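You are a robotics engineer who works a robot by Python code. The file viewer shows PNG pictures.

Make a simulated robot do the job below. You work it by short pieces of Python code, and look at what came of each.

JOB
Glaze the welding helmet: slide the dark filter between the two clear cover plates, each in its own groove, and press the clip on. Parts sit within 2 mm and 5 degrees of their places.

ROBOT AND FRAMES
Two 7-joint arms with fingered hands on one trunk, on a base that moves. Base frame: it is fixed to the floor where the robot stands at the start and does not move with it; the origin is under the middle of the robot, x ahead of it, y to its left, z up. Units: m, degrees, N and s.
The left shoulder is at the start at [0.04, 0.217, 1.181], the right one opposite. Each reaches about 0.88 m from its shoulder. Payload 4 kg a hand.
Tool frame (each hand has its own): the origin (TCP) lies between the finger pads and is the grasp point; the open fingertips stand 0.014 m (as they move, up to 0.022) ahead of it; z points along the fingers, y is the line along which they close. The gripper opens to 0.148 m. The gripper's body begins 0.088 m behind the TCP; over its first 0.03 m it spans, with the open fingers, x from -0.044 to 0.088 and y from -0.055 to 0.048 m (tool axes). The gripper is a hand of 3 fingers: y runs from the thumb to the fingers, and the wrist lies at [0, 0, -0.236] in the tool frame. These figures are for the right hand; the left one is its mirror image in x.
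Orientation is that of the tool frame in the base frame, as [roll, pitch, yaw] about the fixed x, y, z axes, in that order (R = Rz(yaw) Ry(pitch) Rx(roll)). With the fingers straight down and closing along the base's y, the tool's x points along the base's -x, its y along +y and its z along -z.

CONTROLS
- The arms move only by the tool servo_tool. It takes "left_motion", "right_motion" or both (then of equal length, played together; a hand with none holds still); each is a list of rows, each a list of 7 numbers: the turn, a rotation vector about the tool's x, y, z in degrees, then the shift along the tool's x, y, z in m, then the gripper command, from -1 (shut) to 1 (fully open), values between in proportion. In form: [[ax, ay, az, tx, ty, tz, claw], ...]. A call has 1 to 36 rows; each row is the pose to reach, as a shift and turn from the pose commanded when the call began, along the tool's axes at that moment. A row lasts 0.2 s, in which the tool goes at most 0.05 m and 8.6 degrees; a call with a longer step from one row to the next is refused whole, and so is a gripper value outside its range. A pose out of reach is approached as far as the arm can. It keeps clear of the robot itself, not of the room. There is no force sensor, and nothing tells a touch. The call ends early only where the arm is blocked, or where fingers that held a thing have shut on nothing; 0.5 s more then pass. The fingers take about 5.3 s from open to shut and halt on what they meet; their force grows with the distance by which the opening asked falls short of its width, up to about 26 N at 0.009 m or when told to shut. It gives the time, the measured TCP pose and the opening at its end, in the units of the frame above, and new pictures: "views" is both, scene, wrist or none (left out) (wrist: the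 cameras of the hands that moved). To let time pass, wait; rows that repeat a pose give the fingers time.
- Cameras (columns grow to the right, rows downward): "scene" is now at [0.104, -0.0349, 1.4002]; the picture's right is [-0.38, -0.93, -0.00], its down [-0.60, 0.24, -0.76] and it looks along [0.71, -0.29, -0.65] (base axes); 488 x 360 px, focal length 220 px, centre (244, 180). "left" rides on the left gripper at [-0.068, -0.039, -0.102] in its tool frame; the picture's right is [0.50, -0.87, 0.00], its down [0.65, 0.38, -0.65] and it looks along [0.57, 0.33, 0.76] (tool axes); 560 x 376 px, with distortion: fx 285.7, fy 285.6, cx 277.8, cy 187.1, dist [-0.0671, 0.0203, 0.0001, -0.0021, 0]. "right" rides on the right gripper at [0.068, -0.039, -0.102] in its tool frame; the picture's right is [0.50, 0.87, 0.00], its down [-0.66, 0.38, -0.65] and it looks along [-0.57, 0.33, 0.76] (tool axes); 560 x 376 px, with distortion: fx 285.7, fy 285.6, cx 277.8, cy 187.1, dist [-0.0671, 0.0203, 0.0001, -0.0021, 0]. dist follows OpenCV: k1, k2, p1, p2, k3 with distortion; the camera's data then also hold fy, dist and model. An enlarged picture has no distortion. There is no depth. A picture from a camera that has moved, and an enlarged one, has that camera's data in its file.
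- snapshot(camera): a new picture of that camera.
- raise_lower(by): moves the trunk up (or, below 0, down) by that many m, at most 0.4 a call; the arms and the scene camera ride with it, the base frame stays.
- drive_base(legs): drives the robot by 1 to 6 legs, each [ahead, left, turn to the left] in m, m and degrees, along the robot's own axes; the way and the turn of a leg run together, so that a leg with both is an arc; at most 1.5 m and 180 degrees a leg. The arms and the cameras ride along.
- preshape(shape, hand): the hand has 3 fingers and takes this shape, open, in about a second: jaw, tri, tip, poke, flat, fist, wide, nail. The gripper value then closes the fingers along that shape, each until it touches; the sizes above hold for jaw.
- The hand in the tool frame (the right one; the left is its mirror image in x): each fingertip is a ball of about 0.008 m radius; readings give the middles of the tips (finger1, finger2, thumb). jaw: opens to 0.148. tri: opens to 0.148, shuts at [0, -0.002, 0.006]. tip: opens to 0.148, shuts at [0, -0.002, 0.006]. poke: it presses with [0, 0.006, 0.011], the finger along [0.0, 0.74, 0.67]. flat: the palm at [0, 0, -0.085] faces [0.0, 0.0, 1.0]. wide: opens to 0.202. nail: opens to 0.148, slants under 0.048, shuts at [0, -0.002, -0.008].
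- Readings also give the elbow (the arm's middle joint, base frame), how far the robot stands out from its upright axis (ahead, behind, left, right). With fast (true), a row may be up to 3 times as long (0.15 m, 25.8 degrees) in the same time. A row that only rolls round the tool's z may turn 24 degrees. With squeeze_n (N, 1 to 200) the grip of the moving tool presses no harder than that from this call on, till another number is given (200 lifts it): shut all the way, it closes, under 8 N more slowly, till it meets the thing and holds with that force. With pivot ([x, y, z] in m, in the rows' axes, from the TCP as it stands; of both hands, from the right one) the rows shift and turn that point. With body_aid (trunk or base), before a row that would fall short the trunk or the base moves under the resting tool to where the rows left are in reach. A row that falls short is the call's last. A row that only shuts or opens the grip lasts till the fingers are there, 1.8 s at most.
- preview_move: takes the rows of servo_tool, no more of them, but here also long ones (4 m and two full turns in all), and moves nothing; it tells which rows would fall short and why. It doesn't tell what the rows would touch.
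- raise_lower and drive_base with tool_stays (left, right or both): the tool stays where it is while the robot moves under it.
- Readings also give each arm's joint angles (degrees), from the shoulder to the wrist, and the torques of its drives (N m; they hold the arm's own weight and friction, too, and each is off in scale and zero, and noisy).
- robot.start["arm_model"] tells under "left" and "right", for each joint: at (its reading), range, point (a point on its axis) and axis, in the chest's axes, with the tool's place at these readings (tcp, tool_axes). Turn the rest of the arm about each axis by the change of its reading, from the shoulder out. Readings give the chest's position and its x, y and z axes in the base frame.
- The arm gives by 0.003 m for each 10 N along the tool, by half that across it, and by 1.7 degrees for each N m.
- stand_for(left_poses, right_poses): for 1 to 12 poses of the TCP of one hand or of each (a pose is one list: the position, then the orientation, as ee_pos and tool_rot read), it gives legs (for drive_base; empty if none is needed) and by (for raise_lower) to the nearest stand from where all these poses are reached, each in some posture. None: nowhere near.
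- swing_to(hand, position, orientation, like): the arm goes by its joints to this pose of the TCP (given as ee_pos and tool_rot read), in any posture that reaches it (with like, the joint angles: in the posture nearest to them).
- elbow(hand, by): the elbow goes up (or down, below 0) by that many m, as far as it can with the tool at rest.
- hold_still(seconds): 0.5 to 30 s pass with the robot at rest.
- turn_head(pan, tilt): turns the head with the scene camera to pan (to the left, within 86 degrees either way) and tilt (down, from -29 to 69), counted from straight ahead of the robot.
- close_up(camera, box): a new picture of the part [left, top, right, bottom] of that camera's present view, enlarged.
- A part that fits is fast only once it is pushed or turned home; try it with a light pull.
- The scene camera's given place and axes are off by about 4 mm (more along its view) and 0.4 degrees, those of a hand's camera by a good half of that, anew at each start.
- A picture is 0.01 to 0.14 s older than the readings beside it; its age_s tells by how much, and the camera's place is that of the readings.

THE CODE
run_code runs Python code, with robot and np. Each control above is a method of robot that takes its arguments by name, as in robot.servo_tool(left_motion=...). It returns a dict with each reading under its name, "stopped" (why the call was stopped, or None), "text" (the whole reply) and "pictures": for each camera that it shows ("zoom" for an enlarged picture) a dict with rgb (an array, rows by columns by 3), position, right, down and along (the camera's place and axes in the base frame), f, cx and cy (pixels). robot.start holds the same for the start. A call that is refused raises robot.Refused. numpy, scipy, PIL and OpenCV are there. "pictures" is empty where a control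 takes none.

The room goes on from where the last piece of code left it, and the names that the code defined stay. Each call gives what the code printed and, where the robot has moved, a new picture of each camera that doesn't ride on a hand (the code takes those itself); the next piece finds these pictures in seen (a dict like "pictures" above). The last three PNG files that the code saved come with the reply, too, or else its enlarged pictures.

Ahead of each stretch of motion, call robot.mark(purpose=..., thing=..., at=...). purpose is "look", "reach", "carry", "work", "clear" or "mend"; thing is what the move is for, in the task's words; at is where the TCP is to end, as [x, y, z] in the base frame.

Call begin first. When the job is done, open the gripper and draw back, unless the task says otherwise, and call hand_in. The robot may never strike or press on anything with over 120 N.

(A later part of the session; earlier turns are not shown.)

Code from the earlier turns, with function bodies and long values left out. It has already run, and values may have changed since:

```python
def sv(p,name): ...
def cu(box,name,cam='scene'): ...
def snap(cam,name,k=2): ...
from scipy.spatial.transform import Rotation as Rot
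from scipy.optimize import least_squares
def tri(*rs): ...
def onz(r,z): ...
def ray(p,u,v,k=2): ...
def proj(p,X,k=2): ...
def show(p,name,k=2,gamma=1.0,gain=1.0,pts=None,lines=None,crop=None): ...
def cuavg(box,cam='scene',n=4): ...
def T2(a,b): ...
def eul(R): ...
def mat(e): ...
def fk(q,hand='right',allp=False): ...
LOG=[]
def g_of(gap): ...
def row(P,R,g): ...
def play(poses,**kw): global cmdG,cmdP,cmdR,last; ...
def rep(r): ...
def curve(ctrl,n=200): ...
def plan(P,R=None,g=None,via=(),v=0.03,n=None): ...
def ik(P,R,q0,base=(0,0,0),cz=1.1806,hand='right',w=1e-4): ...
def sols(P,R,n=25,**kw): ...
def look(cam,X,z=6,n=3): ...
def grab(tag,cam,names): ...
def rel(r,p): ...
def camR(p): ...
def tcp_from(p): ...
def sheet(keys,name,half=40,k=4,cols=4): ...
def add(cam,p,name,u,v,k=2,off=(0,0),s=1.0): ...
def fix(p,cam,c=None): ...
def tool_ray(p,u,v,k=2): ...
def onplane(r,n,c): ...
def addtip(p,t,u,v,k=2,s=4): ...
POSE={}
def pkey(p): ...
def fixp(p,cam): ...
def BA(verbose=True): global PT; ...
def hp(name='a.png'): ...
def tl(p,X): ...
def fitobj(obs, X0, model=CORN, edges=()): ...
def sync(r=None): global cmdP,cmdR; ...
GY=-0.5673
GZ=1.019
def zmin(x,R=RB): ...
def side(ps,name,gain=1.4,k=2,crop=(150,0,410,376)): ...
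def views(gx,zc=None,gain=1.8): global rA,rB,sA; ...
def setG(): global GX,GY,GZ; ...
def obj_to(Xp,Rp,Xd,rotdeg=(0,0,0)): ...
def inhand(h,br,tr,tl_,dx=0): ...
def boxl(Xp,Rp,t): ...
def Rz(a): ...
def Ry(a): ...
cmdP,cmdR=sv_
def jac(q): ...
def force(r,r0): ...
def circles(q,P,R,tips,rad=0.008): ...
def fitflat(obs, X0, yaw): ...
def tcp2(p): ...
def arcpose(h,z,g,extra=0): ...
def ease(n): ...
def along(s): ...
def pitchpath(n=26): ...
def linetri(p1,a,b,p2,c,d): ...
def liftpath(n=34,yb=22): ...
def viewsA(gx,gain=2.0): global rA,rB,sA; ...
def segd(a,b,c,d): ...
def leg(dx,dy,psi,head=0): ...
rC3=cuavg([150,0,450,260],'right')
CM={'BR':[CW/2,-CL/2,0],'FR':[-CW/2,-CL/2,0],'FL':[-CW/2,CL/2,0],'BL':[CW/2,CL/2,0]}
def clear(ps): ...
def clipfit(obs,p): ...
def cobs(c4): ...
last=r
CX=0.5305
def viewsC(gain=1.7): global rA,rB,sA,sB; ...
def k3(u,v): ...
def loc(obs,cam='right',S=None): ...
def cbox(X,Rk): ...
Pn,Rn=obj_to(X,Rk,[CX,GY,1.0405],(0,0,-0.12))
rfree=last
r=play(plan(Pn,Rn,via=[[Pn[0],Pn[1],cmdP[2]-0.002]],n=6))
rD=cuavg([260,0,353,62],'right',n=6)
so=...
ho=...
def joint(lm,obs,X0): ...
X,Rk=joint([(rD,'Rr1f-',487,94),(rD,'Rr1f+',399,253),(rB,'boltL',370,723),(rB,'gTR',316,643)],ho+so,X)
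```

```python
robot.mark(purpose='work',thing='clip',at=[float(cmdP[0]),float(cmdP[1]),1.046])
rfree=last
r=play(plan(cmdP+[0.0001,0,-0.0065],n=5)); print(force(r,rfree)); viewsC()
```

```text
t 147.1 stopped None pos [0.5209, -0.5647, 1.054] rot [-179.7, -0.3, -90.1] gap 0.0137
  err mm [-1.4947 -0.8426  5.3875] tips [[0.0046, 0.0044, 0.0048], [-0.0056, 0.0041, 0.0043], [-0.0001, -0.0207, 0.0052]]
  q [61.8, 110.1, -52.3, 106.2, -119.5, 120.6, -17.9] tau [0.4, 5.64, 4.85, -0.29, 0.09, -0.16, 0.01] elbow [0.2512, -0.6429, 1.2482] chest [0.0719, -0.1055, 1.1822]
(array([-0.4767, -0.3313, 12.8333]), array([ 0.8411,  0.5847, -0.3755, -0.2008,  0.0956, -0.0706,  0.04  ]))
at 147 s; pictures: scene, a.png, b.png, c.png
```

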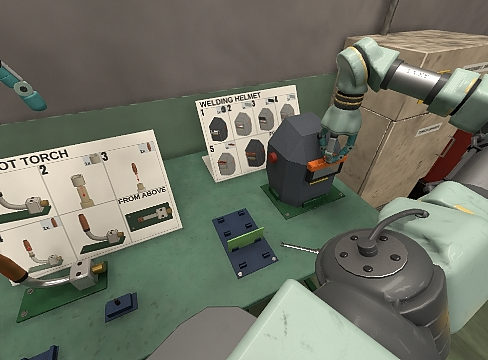

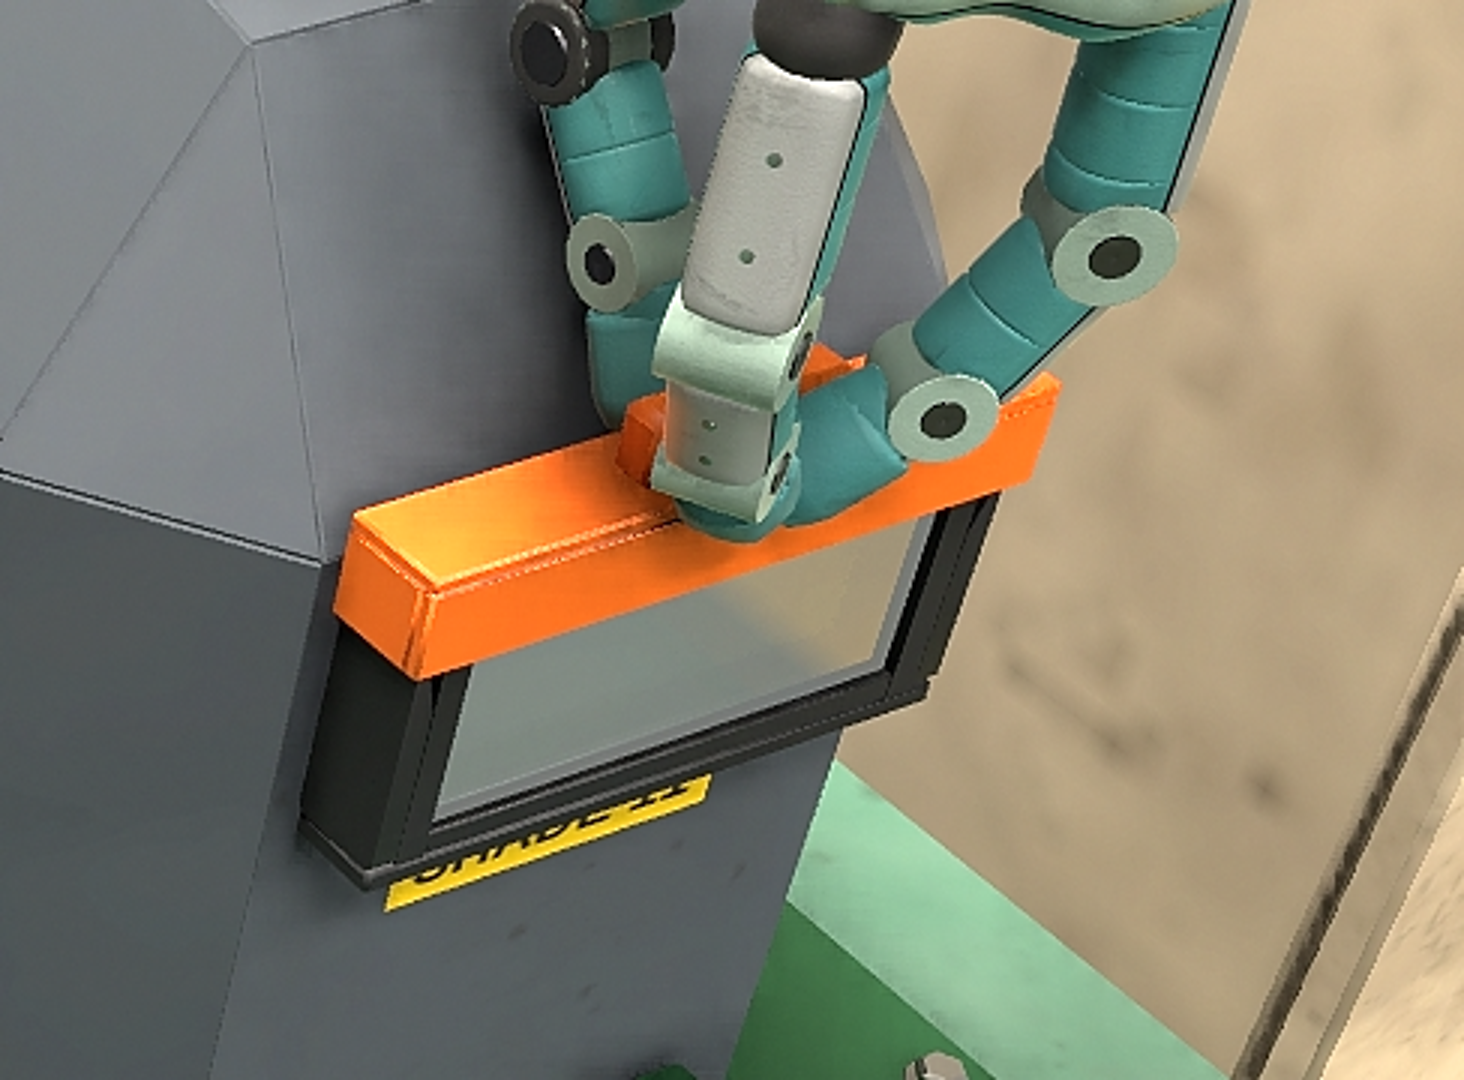

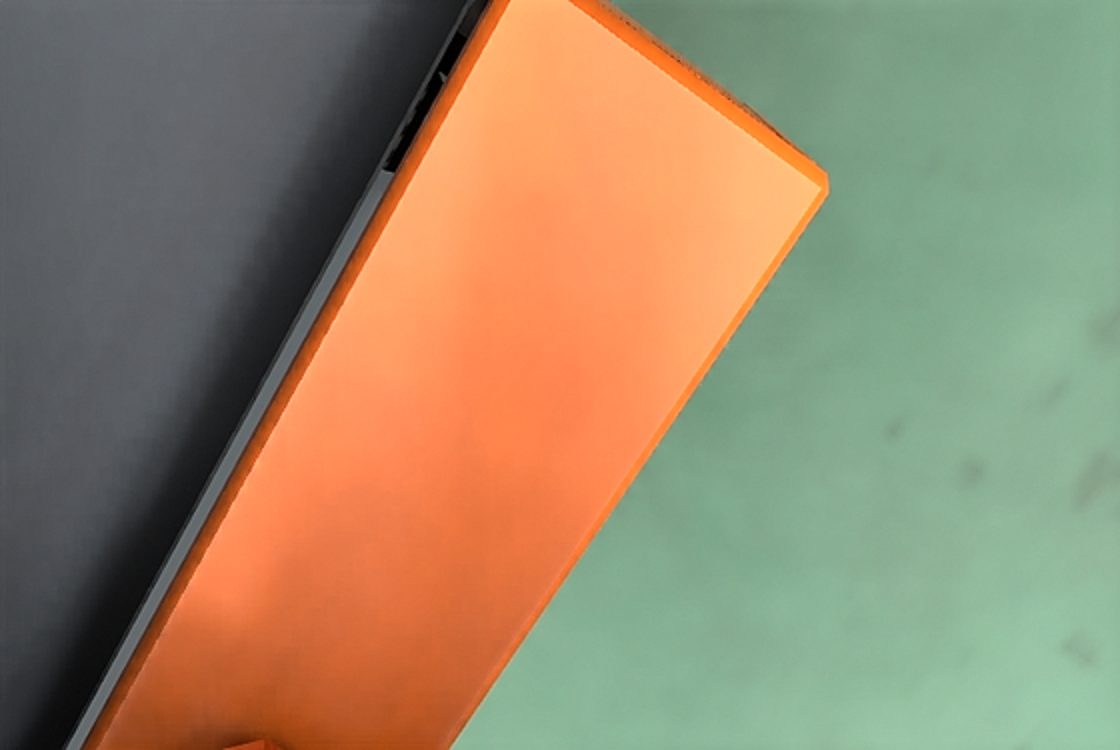

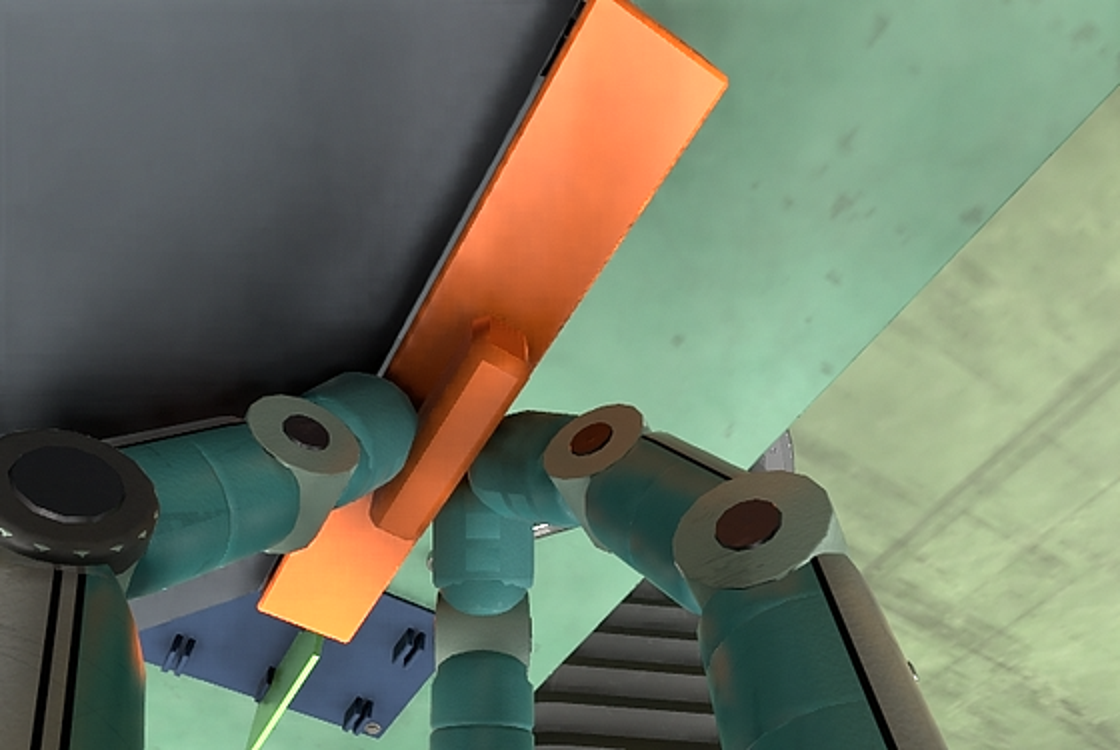

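```python
loc([(sA,n,*k3(*uv)) for n,uv in {'brow':(323,565),'crest':(252,44),'r4b+':(396,863)}.items()],'scene')
so=[(sA,'scene',n,*k3(*uv)) for n,uv in {'BL':(355,513),'FL':(436,586),'FR':(1062,385),'bBL':(333,610),'bFL':(416,682),'bFR':(1029,482)}.items()]
ho=[(rA,'right','FR',822,189),(rB,'right','FL',346,642),(rB,'right','BL',258,607),(rA,'right','BR','BL',508,3),(rA,'right','BR','FR',573,3),(rA,'right','BR','BL',162,630),(rA,'right','FR','FL',600,514)]
X,Rk=joint([(rA,'Rr1f-',436,69),(rA,'Rr1f+',382,167),(rB,'boltL',372,728),(rB,'gTR',317,656)],ho+so,X)
for k in ('bBL','bFL','bFR','bBR'): print(k,X+Rk@CM[k])
print(PT['wallback_out'])
sL=look('scene',[0.53,-0.53,1.025],6,n=8); show(fixp(sL,'scene'),'a.png',k=5,gain=2,crop=(700,500,1700,1400))
show(rC3,'b.png',k=8,gain=2.5,crop=(2250,0,3050,620))
show(rC3,'c.png',k=8,gain=3,crop=(950,2000,1600,2700))
```

```text
pose corr [ 0.1151 -0.0648 -0.0128  0.0016  0.0146 -0.    ] res [0.5 0.2 0.3]
rel [ 0.4672  0.1708 19.057 ] rot [ 0.1286  1.0959 -0.2495] pose [ 0.8482  0.2915 -0.7933 -0.0451  0.0276 -0.0735] rms 0.9970541774304105 in tool [ 0.0048 -0.011   0.014 ]
bBL [ 0.5415 -0.5061  1.0212]
bFL [ 0.5203 -0.506   1.0216]
bFR [ 0.5198 -0.6325  1.0213]
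bBR [ 0.5409 -0.6326  1.0209]
[ 0.541  -0.5096  1.0205]
at 147 s; pictures: a.png, b.png, c.png
```

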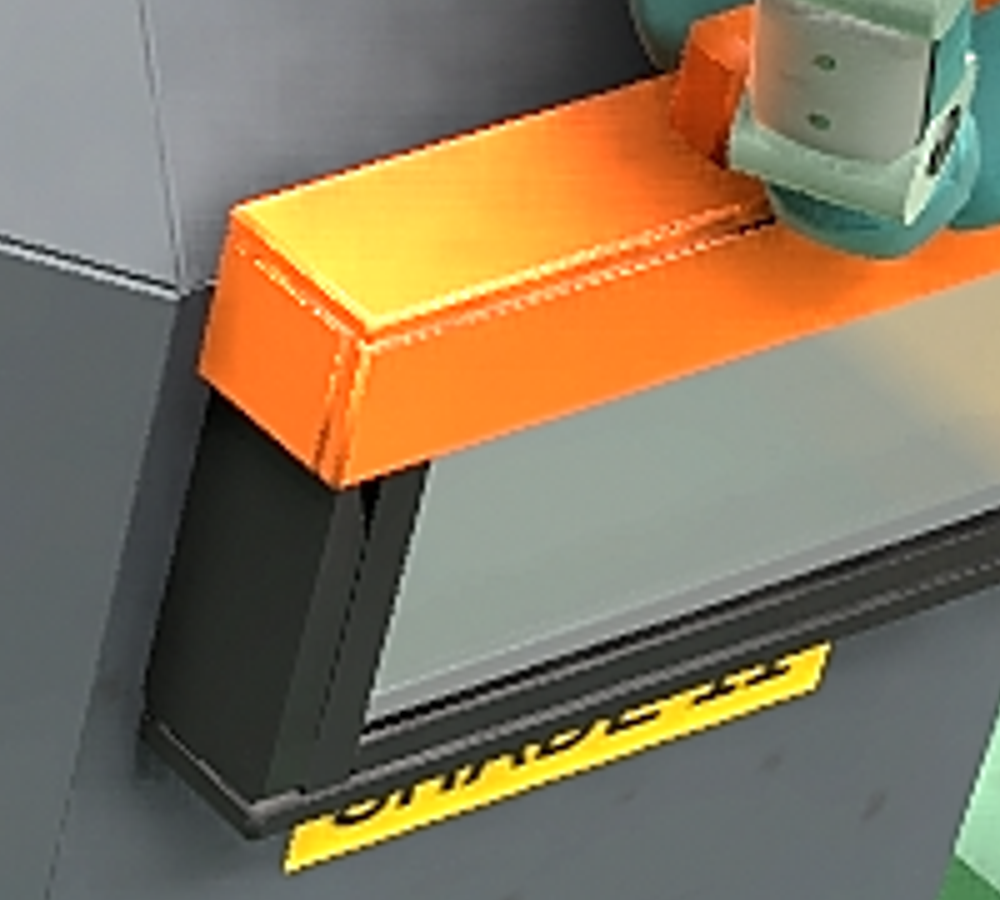

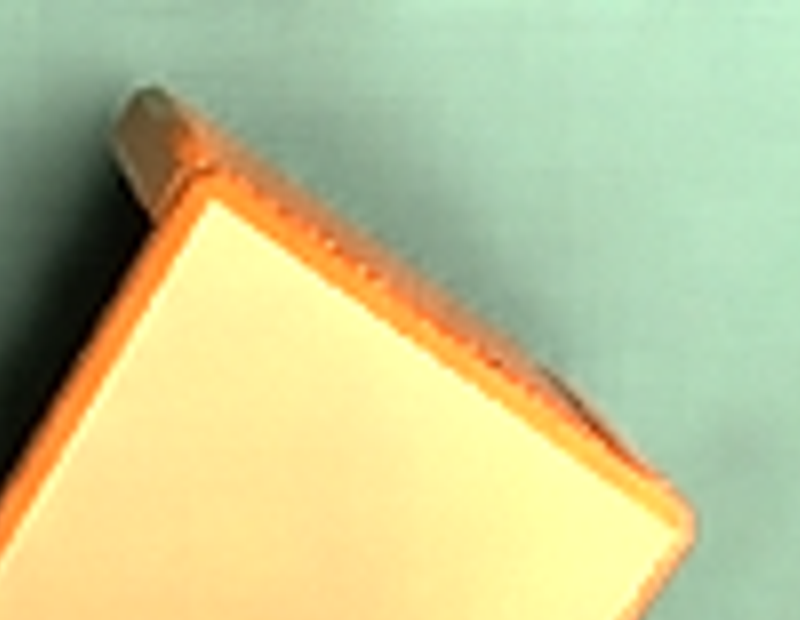

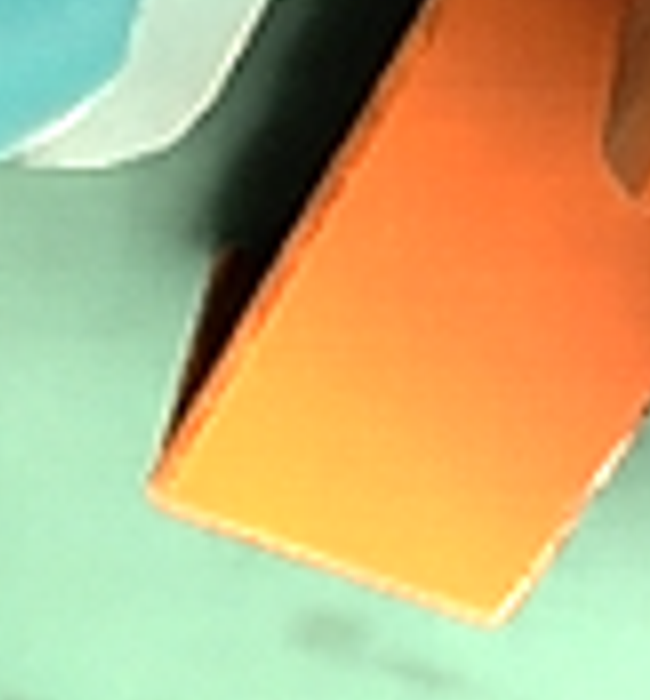

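```python
P0=cmdP.copy()
r=play([(P0+d,cmdR,-1.0) for d in ([0,0,0.0015],[-0.0002,0,0.0028],[-0.0006,0,0.0028],[-0.001,0,0.0026],[-0.0012,0,0.002])]); print(force(r,rfree)); viewsC()
```

```text
t 148.4 stopped None pos [0.5206, -0.5645, 1.0541] rot [-179.7, -0.3, -90.1] gap 0.0137
  err mm [-0.5947 -0.6426  3.4875] tips [[0.0046, 0.0044, 0.0048], [-0.0056, 0.0041, 0.0043], [-0.0001, -0.0207, 0.0052]]
  q [61.8, 110.3, -52.2, 106.6, -119.4, 120.6, -17.7] tau [1.32, 7.19, 6.09, 0.24, 0.58, 0.27, 0.01] elbow [0.249, -0.6478, 1.2466] chest [0.0722, -0.1067, 1.1812]
(array([ 0.9643, -2.4229,  7.5288]), array([ 0.9089,  1.1687, -0.4437,  0.0907,  0.1048, -0.1317,  0.0399]))
at 148 s; pictures: scene, a.png, b.png, c.png
```

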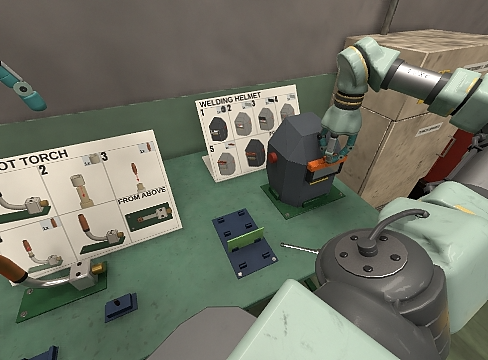

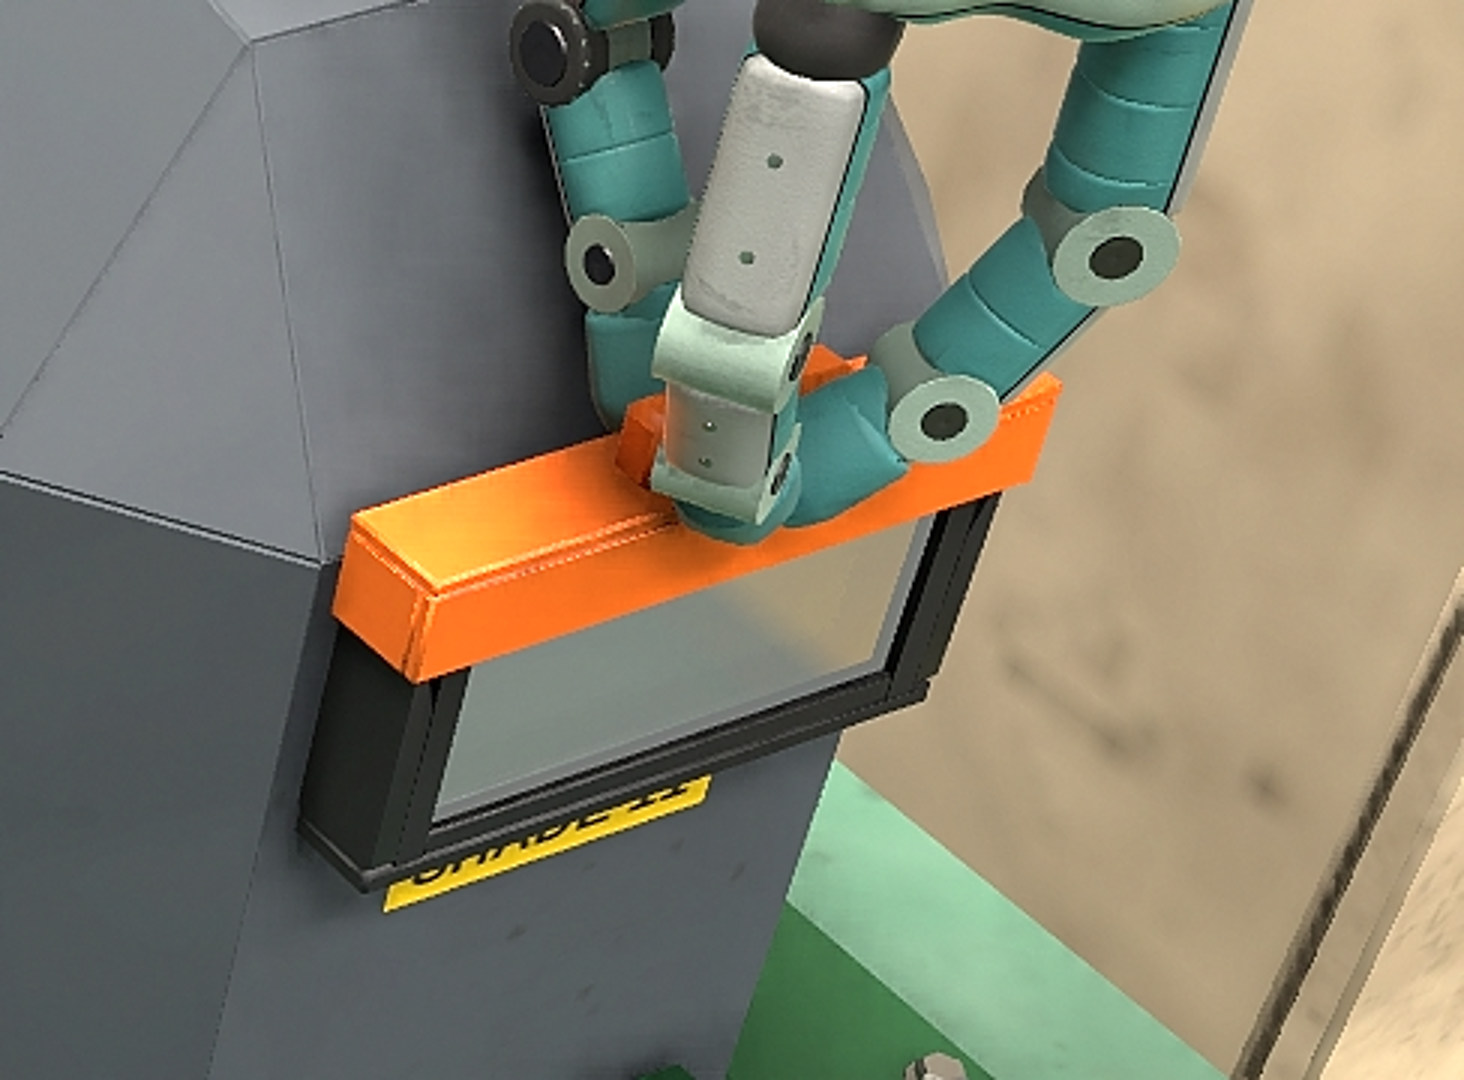

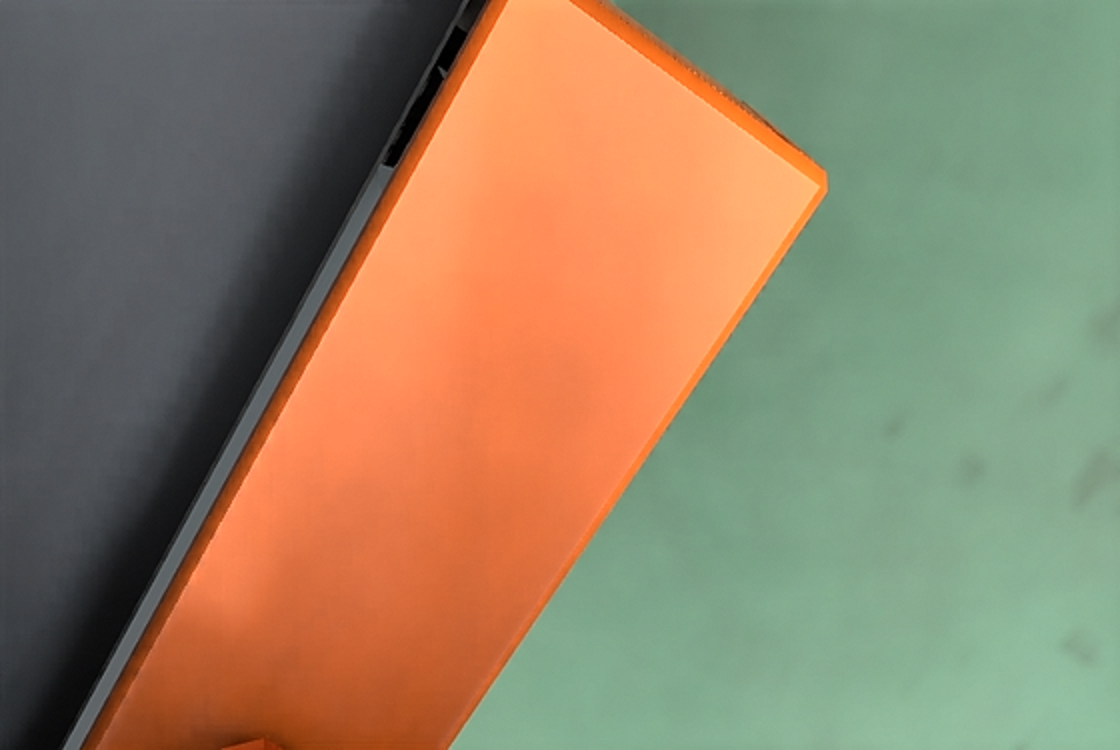

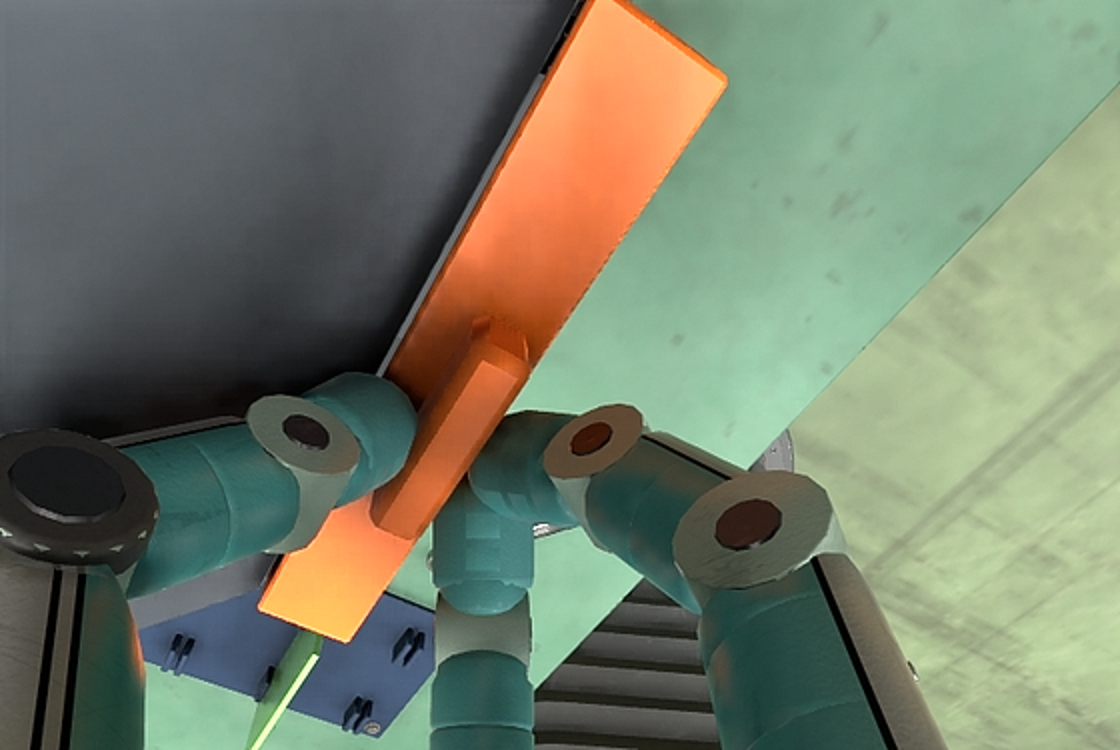

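```python
def wrench(r,r0):
    J=jac(r['right_joint angles']); dt=np.array(r['right_joint torques'])-r0['right_joint torques']; W=1/np.array([1,1,.6,.5,.2,.2,.1])
    return np.linalg.lstsq(-(J*W).T,dt*W,rcond=None)[0]
print(wrench(LOG[-2][2],rfree),wrench(LOG[-1][2],rfree))
r=play(plan(cmdP+[0.0002,0,-0.0055],n=5)); print(force(r,rfree),wrench(r,rfree)); viewsC()
```

```text
[ 2.7967 -0.0524 14.8821 -0.1819  1.0523  0.0318] [ 7.0428 -3.3952 10.8384  0.1088  1.8095  0.0242]
t 149.8 stopped None pos [0.5206, -0.564, 1.0525] rot [-179.5, -0.2, -90.3] gap 0.0139
  err mm [-0.7947 -0.1426  7.3875] tips [[0.0046, 0.0044, 0.0048], [-0.0056, 0.0041, 0.0043], [-0.0001, -0.0207, 0.0052]]
  q [62.2, 110.4, -52.8, 106.5, -119.1, 119.8, -17.4] tau [-1.3, 5.08, 2.21, 0.38, 0.54, 0.16, -0.02] elbow [0.2533, -0.6441, 1.244] chest [0.071, -0.1057, 1.1809]
(array([ 0.6311, -1.7612, 20.3801]), array([ 0.7327,  1.2883, -0.5299, -0.3102,  0.1883, -0.1543,  0.0099])) [ 6.5858 -1.2031 23.8507 -0.323   1.8477 -0.0122]
at 150 s; pictures: scene, a.png, b.png, c.png
```

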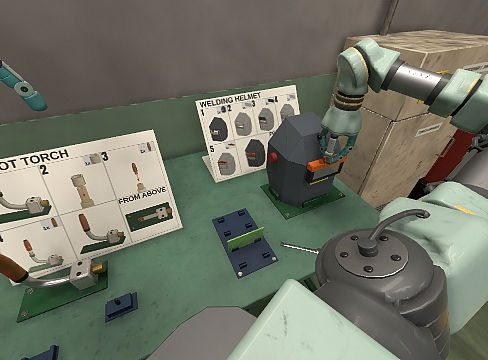

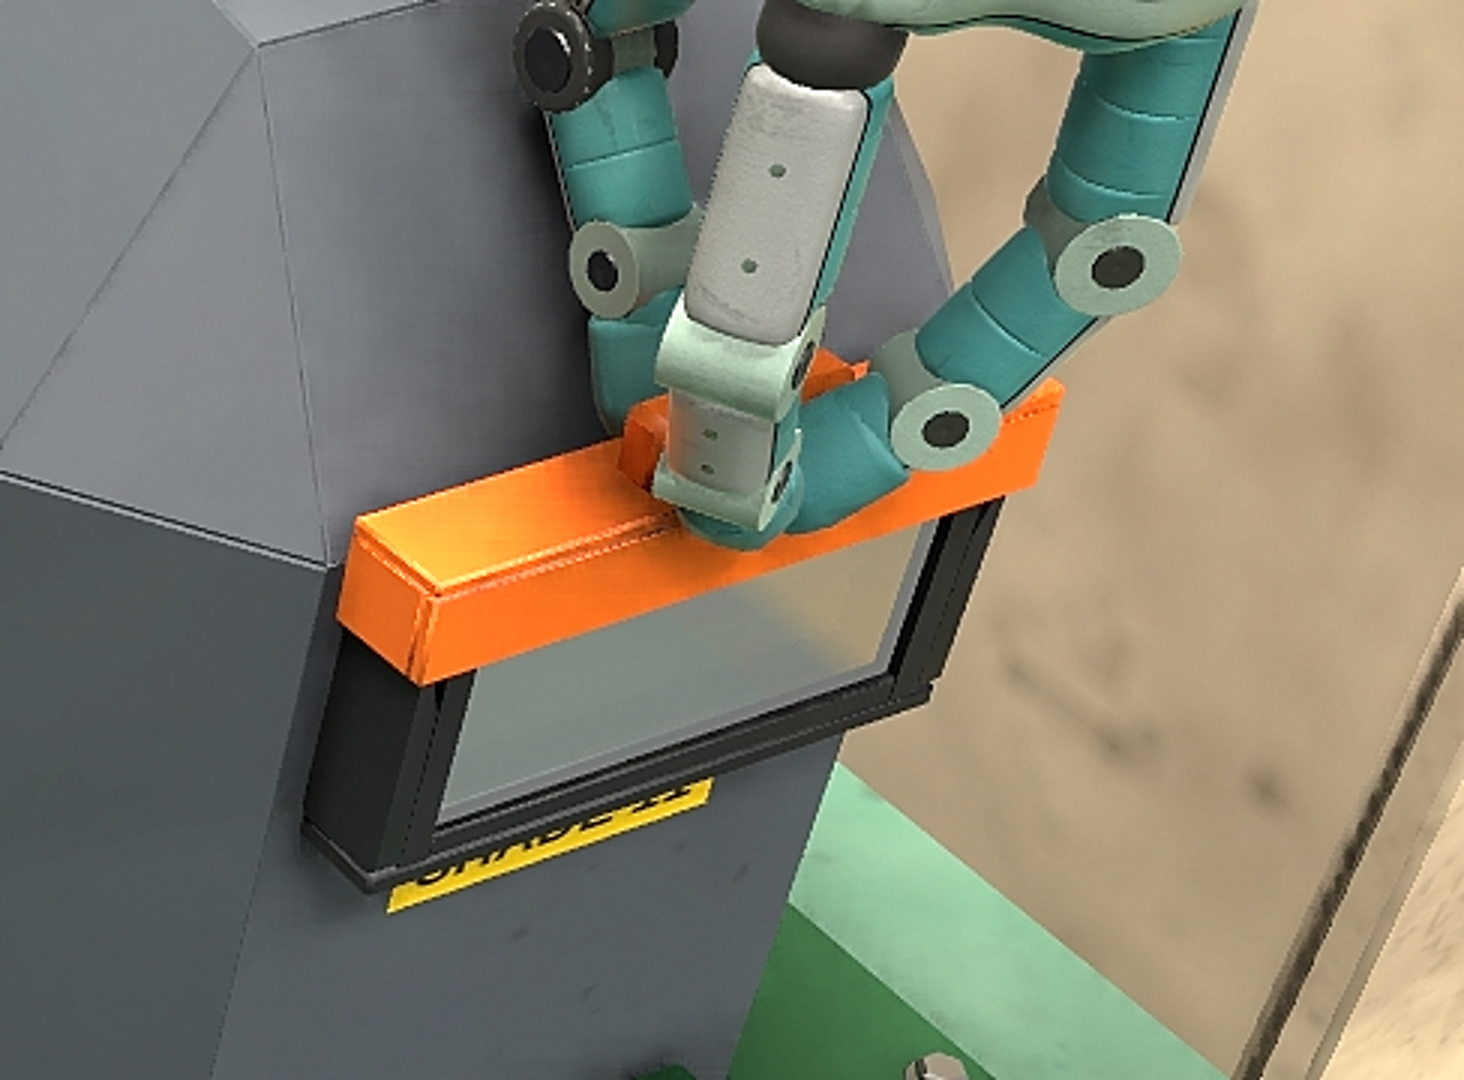

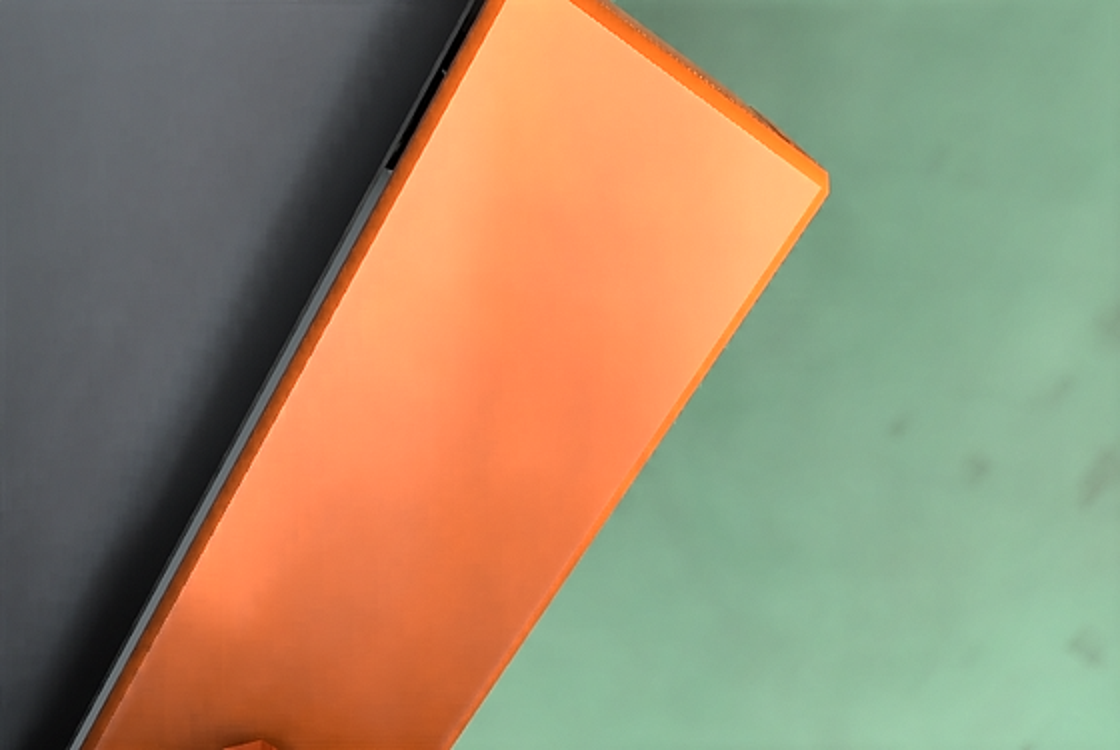

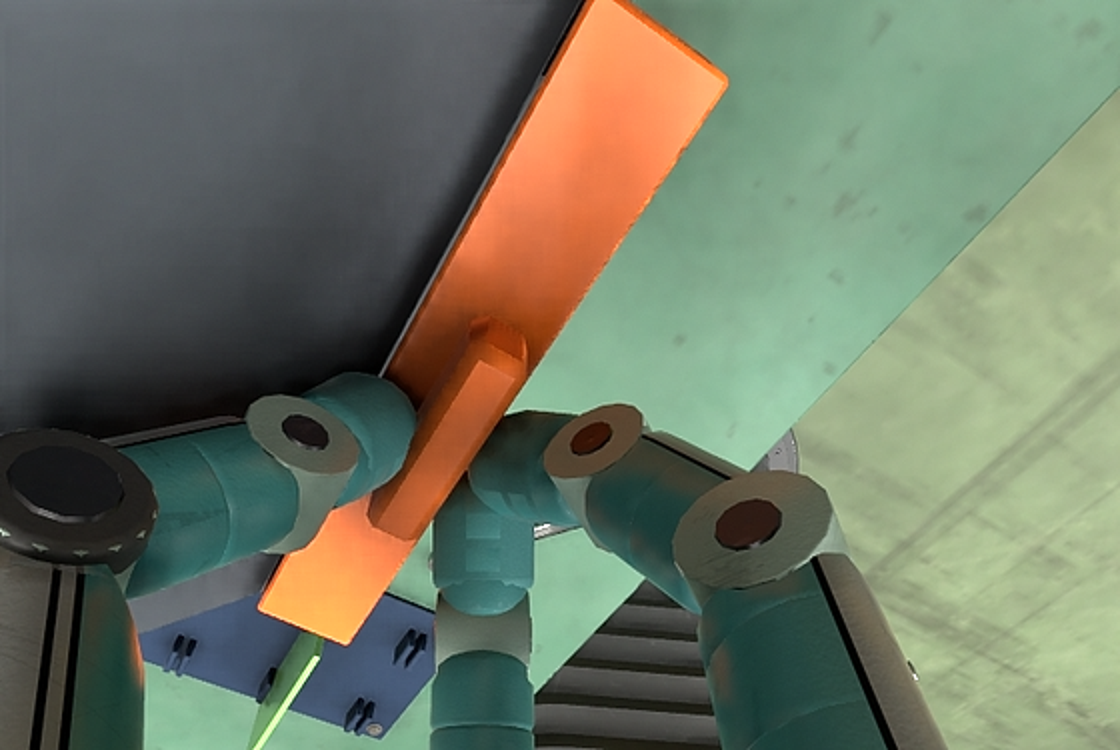

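```python
viewsC()
print(cmdP, last['text'][:1500])
import inspect
```

```text
[ 0.5214 -0.5639  1.0451] t: 149.8
left_ee_pos: [0.4892, 0.063, 1.3031]
left_tool_rot: [179.9, 0.0, -156.7]
left_finger_gap: 0.148
left_shape: jaw
left_fingertips: [[-0.0703, 0.0409, 0.0064], [0.0711, 0.0412, 0.0068], [0.0002, -0.0821, 0.0055]]
left_joint angles: [137.2, 2.3, -103.1, 59.7, -92.9, 133.0, -80.8]
left_joint torques: [14.89, 1.9, 3.4, -2.91, 0.11, -0.19, 0.07]
left_elbow: [0.259, 0.196, 1.4474]
right_ee_pos: [0.5206, -0.564, 1.0525]
right_tool_rot: [-179.5, -0.2, -90.3]
right_finger_gap: 0.0139
right_shape: jaw
right_fingertips: [[0.0046, 0.0044, 0.0048], [-0.0056, 0.0041, 0.0043], [-0.0001, -0.0207, 0.0052]]
right_joint angles: [62.2, 110.4, -52.8, 106.5, -119.1, 119.8, -17.4]
right_joint torques: [-1.3, 5.08, 2.21, 0.38, 0.54, 0.16, -0.02]
right_elbow: [0.2533, -0.6441, 1.244]
right joints allow a turn about the tool's z of: [220.0, -160.0]
trunk travel left (down, up): [-0.353, 0.153]
robot x, y, heading: [0.0665, -0.104, 23.3]
stands out: [0.547, 0.276, 0.277, 0.706]
chest position: [0.071, -0.1057, 1.1809]
chest axes: [[0.9191, 0.3941, -0.0019], [-0.3941, 0.9191, 0.0009], [0.0021, -0.0001, 1.0]]
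head pan, tilt: [-47.9, 40.1]
at 150 s; pictures: a.png, b.png, c.png
```

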